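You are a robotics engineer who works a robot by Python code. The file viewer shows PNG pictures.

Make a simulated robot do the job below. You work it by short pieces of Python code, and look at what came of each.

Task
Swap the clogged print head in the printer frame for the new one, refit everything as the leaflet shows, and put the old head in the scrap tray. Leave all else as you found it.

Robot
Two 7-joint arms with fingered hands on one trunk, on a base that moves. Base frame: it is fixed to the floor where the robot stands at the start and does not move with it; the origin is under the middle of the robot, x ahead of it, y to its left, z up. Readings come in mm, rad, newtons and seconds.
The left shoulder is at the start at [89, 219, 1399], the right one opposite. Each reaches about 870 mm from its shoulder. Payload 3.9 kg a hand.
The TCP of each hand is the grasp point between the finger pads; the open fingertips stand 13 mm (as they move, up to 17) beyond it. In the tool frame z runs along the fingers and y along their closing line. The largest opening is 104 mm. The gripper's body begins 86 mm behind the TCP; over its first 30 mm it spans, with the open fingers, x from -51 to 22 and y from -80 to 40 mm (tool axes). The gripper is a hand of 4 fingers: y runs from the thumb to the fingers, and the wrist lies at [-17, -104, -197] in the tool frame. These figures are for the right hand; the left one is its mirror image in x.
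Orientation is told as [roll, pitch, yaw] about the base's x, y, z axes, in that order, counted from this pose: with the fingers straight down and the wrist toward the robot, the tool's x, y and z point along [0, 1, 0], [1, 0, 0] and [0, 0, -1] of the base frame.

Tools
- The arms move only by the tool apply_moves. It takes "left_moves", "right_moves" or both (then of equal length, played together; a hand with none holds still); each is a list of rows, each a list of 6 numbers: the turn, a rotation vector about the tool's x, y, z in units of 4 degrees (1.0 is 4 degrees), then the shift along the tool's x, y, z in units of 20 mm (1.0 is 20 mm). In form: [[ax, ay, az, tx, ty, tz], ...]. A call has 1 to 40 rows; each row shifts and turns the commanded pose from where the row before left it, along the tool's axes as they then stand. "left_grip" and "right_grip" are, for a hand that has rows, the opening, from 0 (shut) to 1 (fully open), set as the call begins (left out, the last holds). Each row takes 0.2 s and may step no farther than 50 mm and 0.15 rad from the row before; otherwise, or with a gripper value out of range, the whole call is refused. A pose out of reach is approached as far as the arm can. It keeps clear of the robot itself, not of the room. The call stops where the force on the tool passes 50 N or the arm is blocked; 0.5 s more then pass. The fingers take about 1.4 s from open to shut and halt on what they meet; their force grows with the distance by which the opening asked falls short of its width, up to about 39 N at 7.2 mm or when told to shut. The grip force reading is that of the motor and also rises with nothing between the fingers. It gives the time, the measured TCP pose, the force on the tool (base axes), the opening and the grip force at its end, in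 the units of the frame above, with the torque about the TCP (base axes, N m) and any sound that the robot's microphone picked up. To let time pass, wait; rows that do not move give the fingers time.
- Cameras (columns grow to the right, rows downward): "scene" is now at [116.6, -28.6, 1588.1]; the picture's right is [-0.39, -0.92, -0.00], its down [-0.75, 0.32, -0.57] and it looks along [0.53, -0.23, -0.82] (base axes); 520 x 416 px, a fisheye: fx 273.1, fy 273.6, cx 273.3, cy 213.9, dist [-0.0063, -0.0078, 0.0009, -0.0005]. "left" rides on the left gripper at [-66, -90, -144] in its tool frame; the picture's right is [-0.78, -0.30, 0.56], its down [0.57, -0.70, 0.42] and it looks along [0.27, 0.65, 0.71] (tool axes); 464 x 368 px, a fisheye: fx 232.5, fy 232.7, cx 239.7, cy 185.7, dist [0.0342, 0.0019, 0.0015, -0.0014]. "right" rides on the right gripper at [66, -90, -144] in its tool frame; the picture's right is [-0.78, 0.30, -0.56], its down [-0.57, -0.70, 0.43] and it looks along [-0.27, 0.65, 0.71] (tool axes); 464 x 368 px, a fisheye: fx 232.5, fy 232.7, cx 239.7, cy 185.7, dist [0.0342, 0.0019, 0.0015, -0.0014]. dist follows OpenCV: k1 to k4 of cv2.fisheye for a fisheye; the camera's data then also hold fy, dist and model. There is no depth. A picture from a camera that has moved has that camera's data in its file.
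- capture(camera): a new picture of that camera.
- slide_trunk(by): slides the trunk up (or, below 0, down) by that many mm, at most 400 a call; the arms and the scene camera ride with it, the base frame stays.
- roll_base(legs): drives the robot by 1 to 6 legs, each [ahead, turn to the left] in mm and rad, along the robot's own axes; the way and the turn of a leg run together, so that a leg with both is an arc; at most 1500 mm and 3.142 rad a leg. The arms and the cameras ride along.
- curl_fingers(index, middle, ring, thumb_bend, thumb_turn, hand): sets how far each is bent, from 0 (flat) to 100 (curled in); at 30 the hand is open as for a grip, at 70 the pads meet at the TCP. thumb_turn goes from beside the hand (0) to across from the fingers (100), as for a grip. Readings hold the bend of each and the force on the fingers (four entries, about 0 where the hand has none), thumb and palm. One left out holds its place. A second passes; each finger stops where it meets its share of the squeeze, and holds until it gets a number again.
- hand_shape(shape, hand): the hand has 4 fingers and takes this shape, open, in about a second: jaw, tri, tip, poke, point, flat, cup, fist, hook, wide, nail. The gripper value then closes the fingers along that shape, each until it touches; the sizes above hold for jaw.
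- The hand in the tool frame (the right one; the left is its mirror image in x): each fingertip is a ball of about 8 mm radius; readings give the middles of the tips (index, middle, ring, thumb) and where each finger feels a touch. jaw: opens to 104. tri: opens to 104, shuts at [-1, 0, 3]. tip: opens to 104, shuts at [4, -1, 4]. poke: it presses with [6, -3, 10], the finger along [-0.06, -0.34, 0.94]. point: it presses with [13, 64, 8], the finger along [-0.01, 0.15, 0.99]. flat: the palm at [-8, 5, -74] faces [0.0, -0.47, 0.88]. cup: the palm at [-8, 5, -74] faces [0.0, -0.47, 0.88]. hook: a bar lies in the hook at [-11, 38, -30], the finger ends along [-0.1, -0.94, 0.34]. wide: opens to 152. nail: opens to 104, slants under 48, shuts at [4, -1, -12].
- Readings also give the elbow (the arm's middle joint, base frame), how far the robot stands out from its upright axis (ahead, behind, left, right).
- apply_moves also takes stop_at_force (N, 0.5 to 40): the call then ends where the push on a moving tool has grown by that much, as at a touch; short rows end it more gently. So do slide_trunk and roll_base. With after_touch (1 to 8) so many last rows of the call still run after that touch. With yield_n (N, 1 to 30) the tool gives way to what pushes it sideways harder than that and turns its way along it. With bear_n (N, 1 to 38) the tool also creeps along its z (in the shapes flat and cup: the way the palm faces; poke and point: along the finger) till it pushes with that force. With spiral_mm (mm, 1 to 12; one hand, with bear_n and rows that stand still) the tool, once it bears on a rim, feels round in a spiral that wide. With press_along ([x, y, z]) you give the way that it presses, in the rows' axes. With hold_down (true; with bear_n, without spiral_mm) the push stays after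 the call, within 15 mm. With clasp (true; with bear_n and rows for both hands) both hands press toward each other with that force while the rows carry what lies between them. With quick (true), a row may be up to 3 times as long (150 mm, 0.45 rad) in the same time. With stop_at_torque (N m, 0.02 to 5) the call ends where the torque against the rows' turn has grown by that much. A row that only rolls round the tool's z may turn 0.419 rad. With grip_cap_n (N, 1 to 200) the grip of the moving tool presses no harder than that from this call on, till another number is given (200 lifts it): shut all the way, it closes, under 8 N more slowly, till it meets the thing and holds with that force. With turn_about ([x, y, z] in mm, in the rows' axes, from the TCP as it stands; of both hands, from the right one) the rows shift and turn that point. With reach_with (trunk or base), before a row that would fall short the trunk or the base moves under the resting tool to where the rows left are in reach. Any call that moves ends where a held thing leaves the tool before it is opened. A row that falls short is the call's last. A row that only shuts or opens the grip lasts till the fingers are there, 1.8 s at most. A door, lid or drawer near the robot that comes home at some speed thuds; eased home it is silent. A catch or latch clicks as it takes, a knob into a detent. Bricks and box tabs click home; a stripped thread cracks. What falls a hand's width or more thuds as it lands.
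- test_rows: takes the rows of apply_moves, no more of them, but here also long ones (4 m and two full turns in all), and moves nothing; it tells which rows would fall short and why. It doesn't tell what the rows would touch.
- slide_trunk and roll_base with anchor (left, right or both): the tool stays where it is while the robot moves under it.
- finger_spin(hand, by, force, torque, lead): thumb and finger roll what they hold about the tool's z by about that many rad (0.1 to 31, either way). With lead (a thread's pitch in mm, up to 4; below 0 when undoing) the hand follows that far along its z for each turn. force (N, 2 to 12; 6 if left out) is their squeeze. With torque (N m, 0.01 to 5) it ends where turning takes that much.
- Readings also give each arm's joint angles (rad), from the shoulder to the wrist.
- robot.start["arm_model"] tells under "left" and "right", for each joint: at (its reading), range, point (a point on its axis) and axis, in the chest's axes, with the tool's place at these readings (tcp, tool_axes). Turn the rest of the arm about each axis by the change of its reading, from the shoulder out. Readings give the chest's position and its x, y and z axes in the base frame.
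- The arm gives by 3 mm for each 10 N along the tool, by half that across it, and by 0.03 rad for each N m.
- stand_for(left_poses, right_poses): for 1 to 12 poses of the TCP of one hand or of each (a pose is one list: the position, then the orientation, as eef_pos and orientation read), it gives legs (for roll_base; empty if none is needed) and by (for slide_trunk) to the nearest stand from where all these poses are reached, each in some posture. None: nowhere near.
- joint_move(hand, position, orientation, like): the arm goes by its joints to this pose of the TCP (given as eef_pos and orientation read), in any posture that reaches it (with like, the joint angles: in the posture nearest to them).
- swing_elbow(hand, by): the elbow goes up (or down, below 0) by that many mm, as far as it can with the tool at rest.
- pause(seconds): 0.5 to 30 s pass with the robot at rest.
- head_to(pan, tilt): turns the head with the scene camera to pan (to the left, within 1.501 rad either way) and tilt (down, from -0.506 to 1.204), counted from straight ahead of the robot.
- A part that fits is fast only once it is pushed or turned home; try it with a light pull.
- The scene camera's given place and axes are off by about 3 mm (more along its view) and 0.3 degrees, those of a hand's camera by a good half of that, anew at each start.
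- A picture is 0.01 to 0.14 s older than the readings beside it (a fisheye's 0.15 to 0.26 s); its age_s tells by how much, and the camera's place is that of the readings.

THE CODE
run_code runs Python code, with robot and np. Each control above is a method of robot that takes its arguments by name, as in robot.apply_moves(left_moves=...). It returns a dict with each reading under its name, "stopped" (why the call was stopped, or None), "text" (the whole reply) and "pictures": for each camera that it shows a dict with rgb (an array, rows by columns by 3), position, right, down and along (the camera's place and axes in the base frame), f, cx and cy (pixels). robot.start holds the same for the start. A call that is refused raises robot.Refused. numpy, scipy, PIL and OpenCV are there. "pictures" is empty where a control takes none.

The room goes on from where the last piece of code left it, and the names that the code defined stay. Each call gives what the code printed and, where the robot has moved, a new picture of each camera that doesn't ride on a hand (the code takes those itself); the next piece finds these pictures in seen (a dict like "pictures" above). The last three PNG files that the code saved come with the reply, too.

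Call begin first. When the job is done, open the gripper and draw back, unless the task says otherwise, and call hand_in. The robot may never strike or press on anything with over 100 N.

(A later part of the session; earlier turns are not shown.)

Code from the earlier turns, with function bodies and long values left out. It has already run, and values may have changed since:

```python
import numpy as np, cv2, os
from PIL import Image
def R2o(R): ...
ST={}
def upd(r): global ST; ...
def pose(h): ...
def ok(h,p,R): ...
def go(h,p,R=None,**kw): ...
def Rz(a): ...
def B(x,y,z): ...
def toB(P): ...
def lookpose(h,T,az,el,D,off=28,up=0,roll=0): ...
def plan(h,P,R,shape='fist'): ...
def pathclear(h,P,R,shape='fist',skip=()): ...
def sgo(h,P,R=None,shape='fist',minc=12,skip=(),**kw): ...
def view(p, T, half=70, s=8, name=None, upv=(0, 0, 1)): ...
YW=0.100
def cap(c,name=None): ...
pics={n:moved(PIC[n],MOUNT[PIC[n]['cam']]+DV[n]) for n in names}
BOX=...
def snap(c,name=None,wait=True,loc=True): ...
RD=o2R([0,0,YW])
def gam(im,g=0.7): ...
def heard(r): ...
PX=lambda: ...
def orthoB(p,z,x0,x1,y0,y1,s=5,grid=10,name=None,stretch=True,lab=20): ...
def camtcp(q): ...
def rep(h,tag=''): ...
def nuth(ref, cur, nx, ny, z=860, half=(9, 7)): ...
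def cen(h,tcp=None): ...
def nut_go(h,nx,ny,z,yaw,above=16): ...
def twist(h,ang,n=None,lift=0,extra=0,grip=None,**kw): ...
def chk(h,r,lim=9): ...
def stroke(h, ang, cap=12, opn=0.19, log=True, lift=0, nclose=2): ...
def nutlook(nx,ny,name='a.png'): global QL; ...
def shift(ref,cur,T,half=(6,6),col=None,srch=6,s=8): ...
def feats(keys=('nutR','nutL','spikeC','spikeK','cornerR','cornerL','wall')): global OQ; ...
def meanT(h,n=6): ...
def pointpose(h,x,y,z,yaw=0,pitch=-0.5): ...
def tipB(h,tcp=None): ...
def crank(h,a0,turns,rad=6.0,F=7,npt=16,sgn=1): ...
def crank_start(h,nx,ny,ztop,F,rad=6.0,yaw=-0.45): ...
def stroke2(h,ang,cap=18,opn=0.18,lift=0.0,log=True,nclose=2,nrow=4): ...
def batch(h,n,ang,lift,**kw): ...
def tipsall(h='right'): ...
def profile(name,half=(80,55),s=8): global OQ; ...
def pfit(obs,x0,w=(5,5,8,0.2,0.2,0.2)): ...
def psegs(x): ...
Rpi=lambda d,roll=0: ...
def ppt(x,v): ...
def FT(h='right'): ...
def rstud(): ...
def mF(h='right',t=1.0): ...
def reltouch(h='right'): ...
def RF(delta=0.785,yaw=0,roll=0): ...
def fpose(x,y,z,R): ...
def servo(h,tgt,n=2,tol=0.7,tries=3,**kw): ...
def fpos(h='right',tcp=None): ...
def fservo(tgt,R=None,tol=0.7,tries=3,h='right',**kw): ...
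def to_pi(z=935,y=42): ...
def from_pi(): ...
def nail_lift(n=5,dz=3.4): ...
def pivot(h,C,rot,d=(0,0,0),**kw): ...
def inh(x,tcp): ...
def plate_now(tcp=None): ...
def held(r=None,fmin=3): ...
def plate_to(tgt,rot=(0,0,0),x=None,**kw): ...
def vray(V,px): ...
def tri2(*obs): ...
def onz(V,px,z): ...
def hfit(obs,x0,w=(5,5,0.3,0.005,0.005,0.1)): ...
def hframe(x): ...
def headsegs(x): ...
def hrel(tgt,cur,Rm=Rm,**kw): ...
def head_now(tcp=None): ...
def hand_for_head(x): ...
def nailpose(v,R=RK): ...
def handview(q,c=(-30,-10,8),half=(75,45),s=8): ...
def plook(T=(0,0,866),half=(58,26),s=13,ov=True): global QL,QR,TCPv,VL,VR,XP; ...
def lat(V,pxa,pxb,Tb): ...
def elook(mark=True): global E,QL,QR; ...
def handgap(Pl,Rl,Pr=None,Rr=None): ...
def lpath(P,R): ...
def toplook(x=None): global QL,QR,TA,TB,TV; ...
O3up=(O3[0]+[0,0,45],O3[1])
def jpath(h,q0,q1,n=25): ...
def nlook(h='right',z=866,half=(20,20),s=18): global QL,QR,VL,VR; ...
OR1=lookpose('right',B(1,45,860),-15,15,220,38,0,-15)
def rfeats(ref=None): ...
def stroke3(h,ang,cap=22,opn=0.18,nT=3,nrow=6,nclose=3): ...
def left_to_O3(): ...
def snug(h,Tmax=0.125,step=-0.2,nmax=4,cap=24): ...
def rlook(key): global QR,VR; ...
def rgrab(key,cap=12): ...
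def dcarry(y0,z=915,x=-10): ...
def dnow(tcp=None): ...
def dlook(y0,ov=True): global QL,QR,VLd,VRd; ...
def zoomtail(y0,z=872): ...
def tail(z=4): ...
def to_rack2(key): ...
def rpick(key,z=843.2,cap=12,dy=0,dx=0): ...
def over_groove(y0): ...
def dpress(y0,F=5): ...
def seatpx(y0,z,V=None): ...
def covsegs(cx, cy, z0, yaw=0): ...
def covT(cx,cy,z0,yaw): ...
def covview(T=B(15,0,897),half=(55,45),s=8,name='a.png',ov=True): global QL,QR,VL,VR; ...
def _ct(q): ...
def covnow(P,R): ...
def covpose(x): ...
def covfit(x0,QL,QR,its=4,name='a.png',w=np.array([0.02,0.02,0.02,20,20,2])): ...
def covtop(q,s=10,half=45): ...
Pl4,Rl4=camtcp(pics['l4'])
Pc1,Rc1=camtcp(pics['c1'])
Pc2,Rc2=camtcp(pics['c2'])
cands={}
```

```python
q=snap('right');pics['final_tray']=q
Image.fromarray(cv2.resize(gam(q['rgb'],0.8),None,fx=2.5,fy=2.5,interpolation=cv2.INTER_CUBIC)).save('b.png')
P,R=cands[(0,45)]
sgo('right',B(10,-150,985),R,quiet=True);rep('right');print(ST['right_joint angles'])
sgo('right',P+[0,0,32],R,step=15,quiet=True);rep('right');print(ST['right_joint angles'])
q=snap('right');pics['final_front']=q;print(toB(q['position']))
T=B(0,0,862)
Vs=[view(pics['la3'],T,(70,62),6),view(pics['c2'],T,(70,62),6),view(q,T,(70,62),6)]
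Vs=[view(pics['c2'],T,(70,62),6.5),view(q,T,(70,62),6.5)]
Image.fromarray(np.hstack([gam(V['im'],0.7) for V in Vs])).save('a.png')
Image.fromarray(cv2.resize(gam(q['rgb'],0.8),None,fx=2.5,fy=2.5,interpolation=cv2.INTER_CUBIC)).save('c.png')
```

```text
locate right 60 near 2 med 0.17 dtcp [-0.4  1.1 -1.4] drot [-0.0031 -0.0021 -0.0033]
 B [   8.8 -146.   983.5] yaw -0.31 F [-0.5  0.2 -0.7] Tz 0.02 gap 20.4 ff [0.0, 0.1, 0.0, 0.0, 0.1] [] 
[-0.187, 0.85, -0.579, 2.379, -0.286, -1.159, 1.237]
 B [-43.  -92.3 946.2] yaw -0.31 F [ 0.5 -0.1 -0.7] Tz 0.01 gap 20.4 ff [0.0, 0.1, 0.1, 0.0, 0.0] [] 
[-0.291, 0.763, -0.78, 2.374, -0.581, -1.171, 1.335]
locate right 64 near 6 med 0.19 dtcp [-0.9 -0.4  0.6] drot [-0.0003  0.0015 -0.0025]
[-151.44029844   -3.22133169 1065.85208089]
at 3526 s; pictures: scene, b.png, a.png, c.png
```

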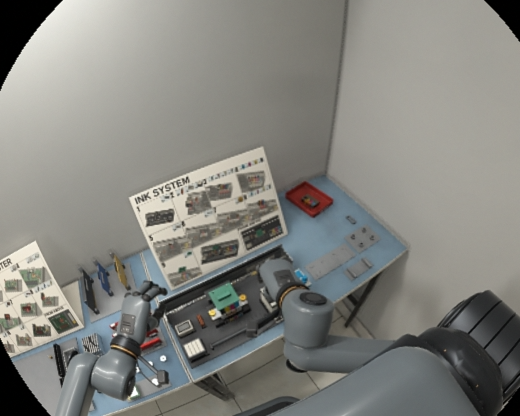

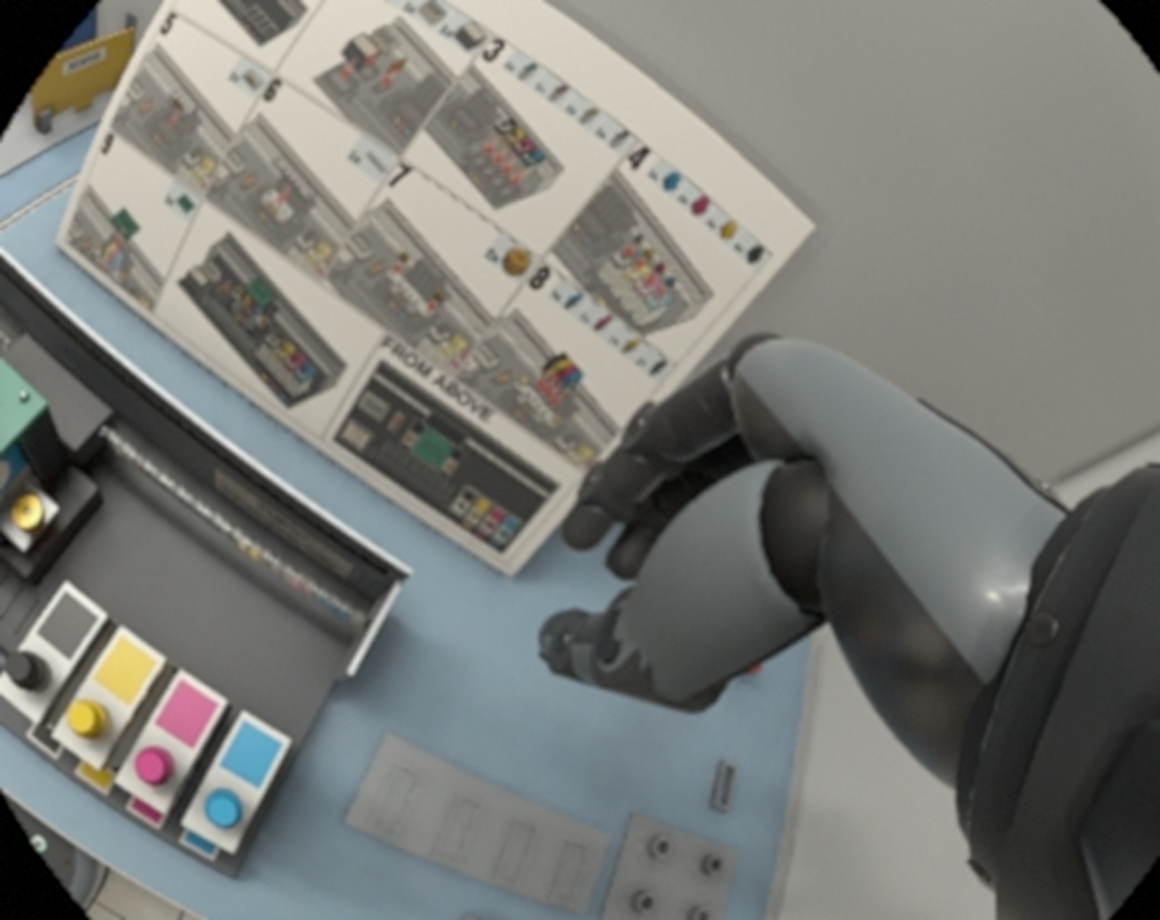

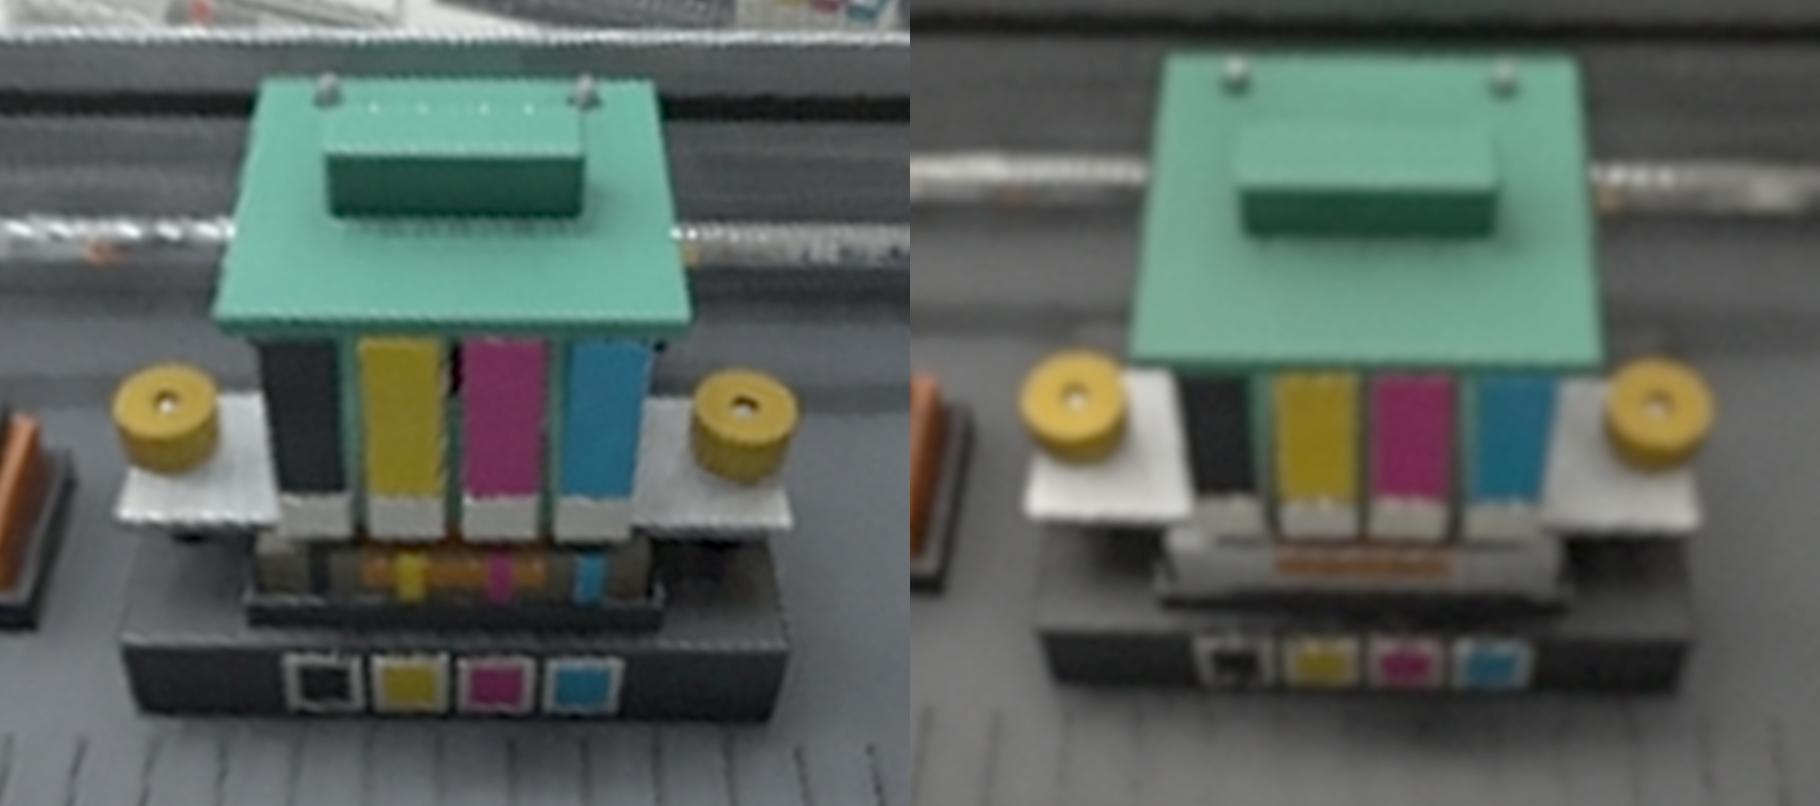

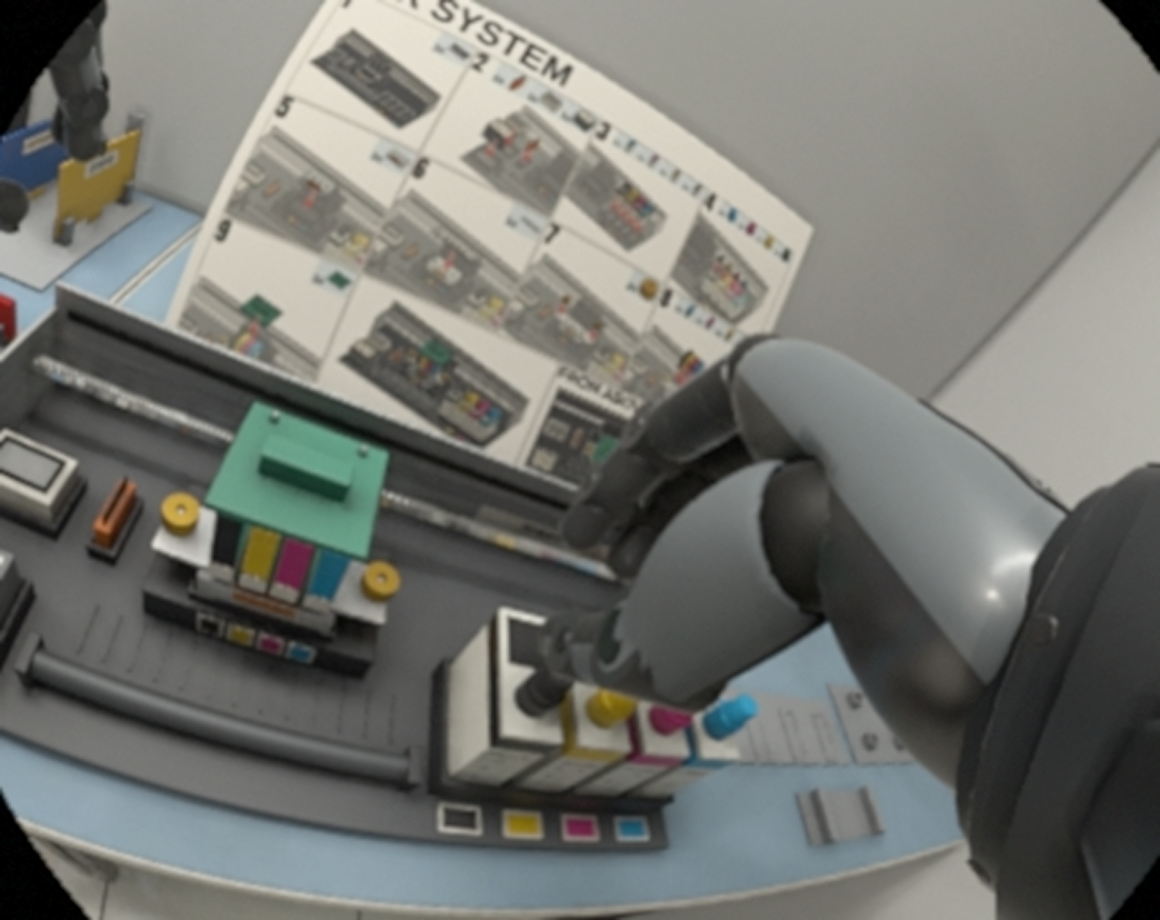

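```python
sgo('right',B(10,-150,1000),pose('right')[1],step=15,quiet=True);rep('right')
sgo('right',B(20,-300,1060),RD,quiet=True);rep('right');print(ST['right_joint angles'])
Pl,Rl=pose('left');Pn=Pl+Rz(YW)@[-10,60,110]
print(lpath(Pn,Rl),ok('left',Pn,Rl))
sgo('left',Pn,Rl,step=15,quiet=True);rep('left')
r=upd(robot.apply_moves(left_moves=[[0]*6]*8,right_moves=[[0]*6]*8,left_grip=1.0,right_grip=1.0));rep('left');rep('right')
r=upd(robot.pause(seconds=3));print(heard(r))
ps=cap('scene');p0=robot.start['pictures']['scene']
a=orthoB if False else None
Image.fromarray(np.hstack([cv2.resize(p['rgb'],None,fx=1.8,fy=1.8,interpolation=cv2.INTER_CUBIC) for p in (p0,ps)])).save('a.png')
```

```text
B [  10.6 -148.5 1000.3] yaw -0.31 F [ 0.5 -0.4  0.4] Tz 0.02 gap 20.4 ff [0.0, 0.0, 0.0, 0.0, 0.0] [] 
 B [  19.5 -301.5 1061.6] yaw 0.0 F [-0.2  0.6 -0.1] Tz -0.03 gap 20.4 ff [0.0, 0.1, 0.0, 0.0, 0.0] [] 
[-0.229, 1.316, 0.12, 2.279, 0.998, -1.084, 0.552]
(('back', 100), 397) True
 B [  24.6  201.7 1073.3] yaw -0.52 F [-0.2 -0.6 -0.5] Tz 0.02 gap 17.5 ff [0.0, 0.0, 0.0, 0.0, 0.0] [] 
 B [  24.9  201.4 1072.9] yaw -0.52 F [-1.  -0.5 -0.2] Tz 0.02 gap 92.3 ff [0.1, 0.0, 0.0, 0.1, 0.0] [] 
 B [  19.6 -301.5 1061.5] yaw 0.0 F [-0.4 -0.4 -0.2] Tz 0.01 gap 102.8 ff [0.0, 0.0, 0.1, 0.0, 0.0] [] 
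[]
at 3543 s; pictures: scene, a.png
```

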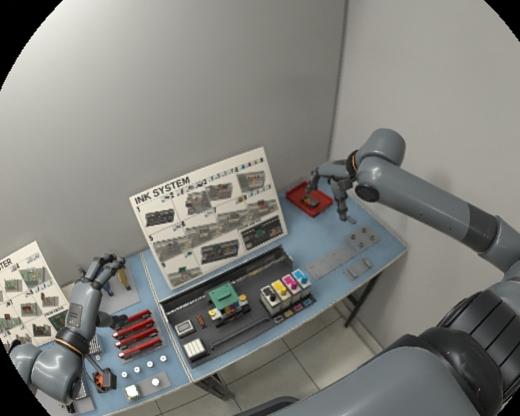

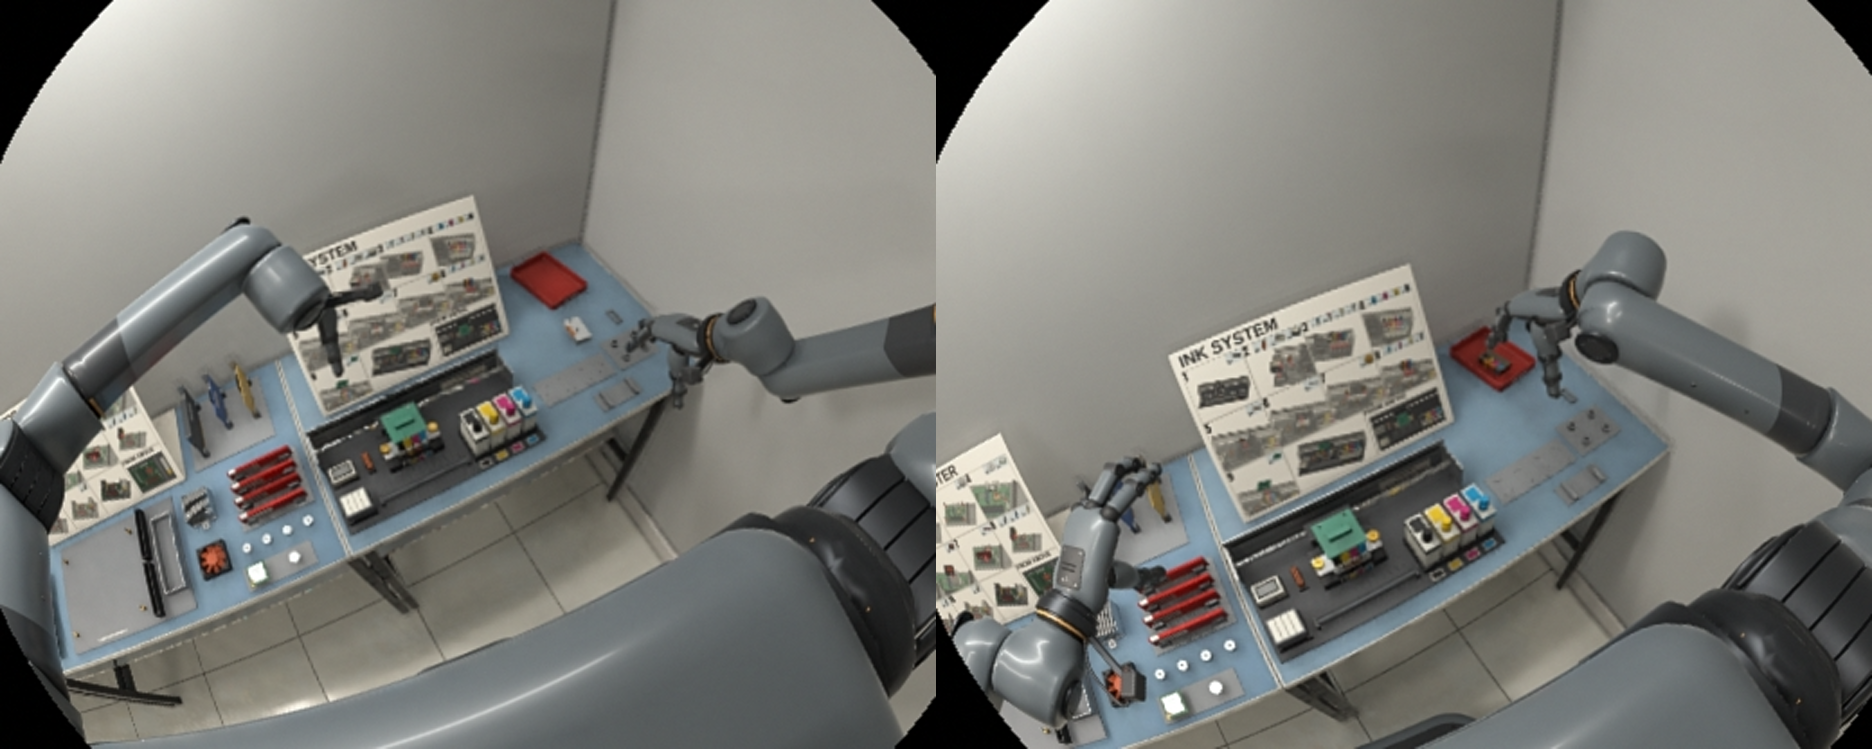

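```python
r=upd(robot.roll_base(legs=[[-100,0]]));print(r['stopped'],heard(r),ST['robot x, y, heading'] if 'robot x, y, heading' in ST else '')
r=upd(robot.pause(seconds=2));print(heard(r));rep('left');rep('right')
ps=cap('scene')
ims=[orthoB(p,805,-140,330,-640,520,s=1.4,grid=0,stretch=False) for p in (p0,ps)]
Image.fromarray(np.vstack(ims)).save('a.png')
```

```text
None [] [3.4, -0.4, -0.001]
[]
 B [ -71.7  209.9 1071.2] yaw -0.52 F [0.  0.  0.3] Tz -0.01 gap 92.3 ff [0.0, 0.0, 0.0, 0.0, 0.0] [] 
 B [ -79.7 -291.2 1061. ] yaw 0.0 F [ 0.  -0.7  0.2] Tz 0.0 gap 102.8 ff [0.1, 0.1, 0.1, 0.0, 0.0] []
at 3551 s; pictures: scene, a.png
```

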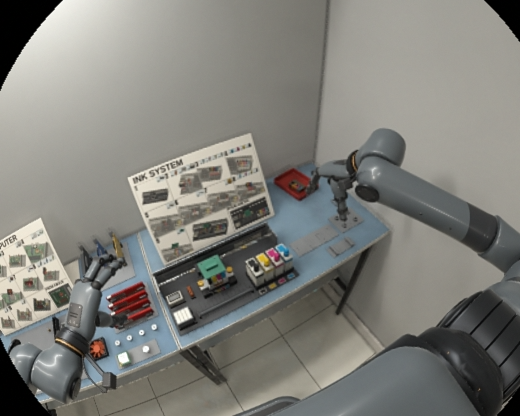

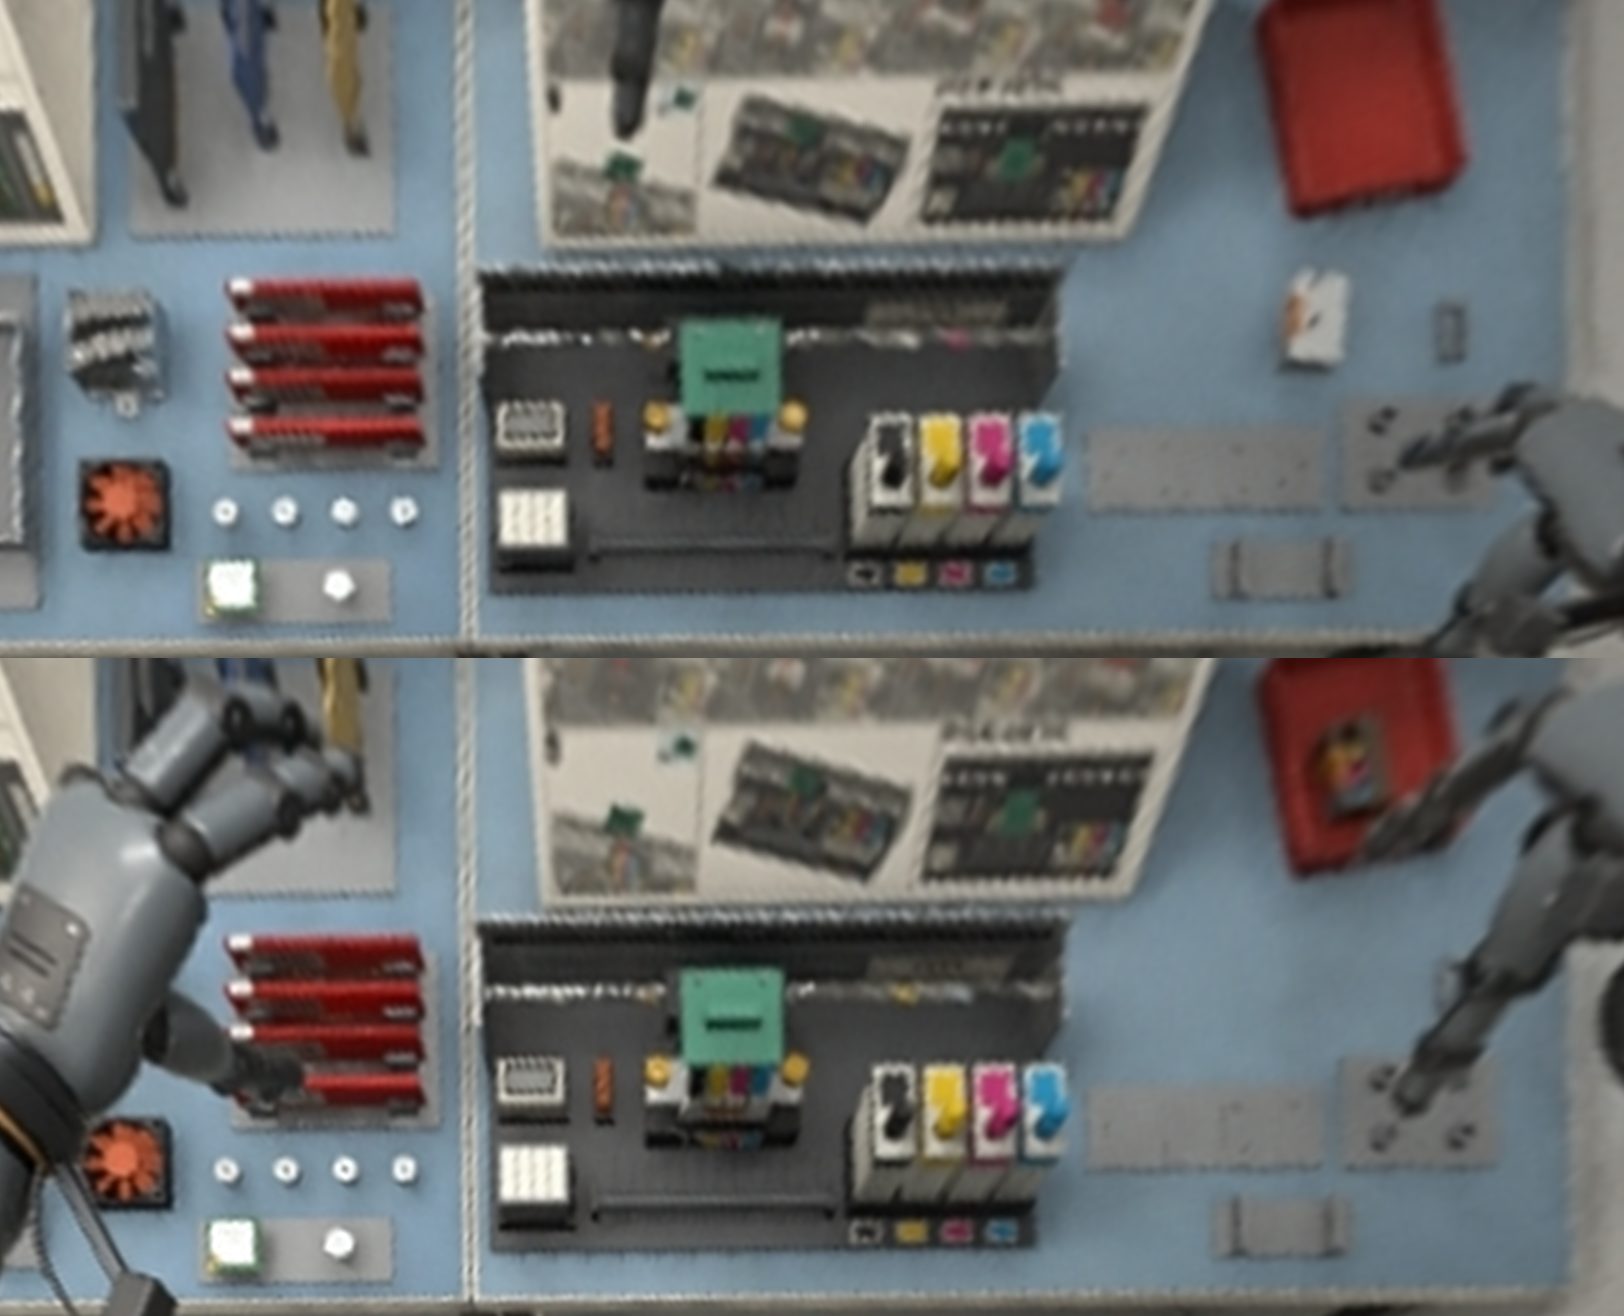

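Request:
hand_in()

```text
Handed in.
```

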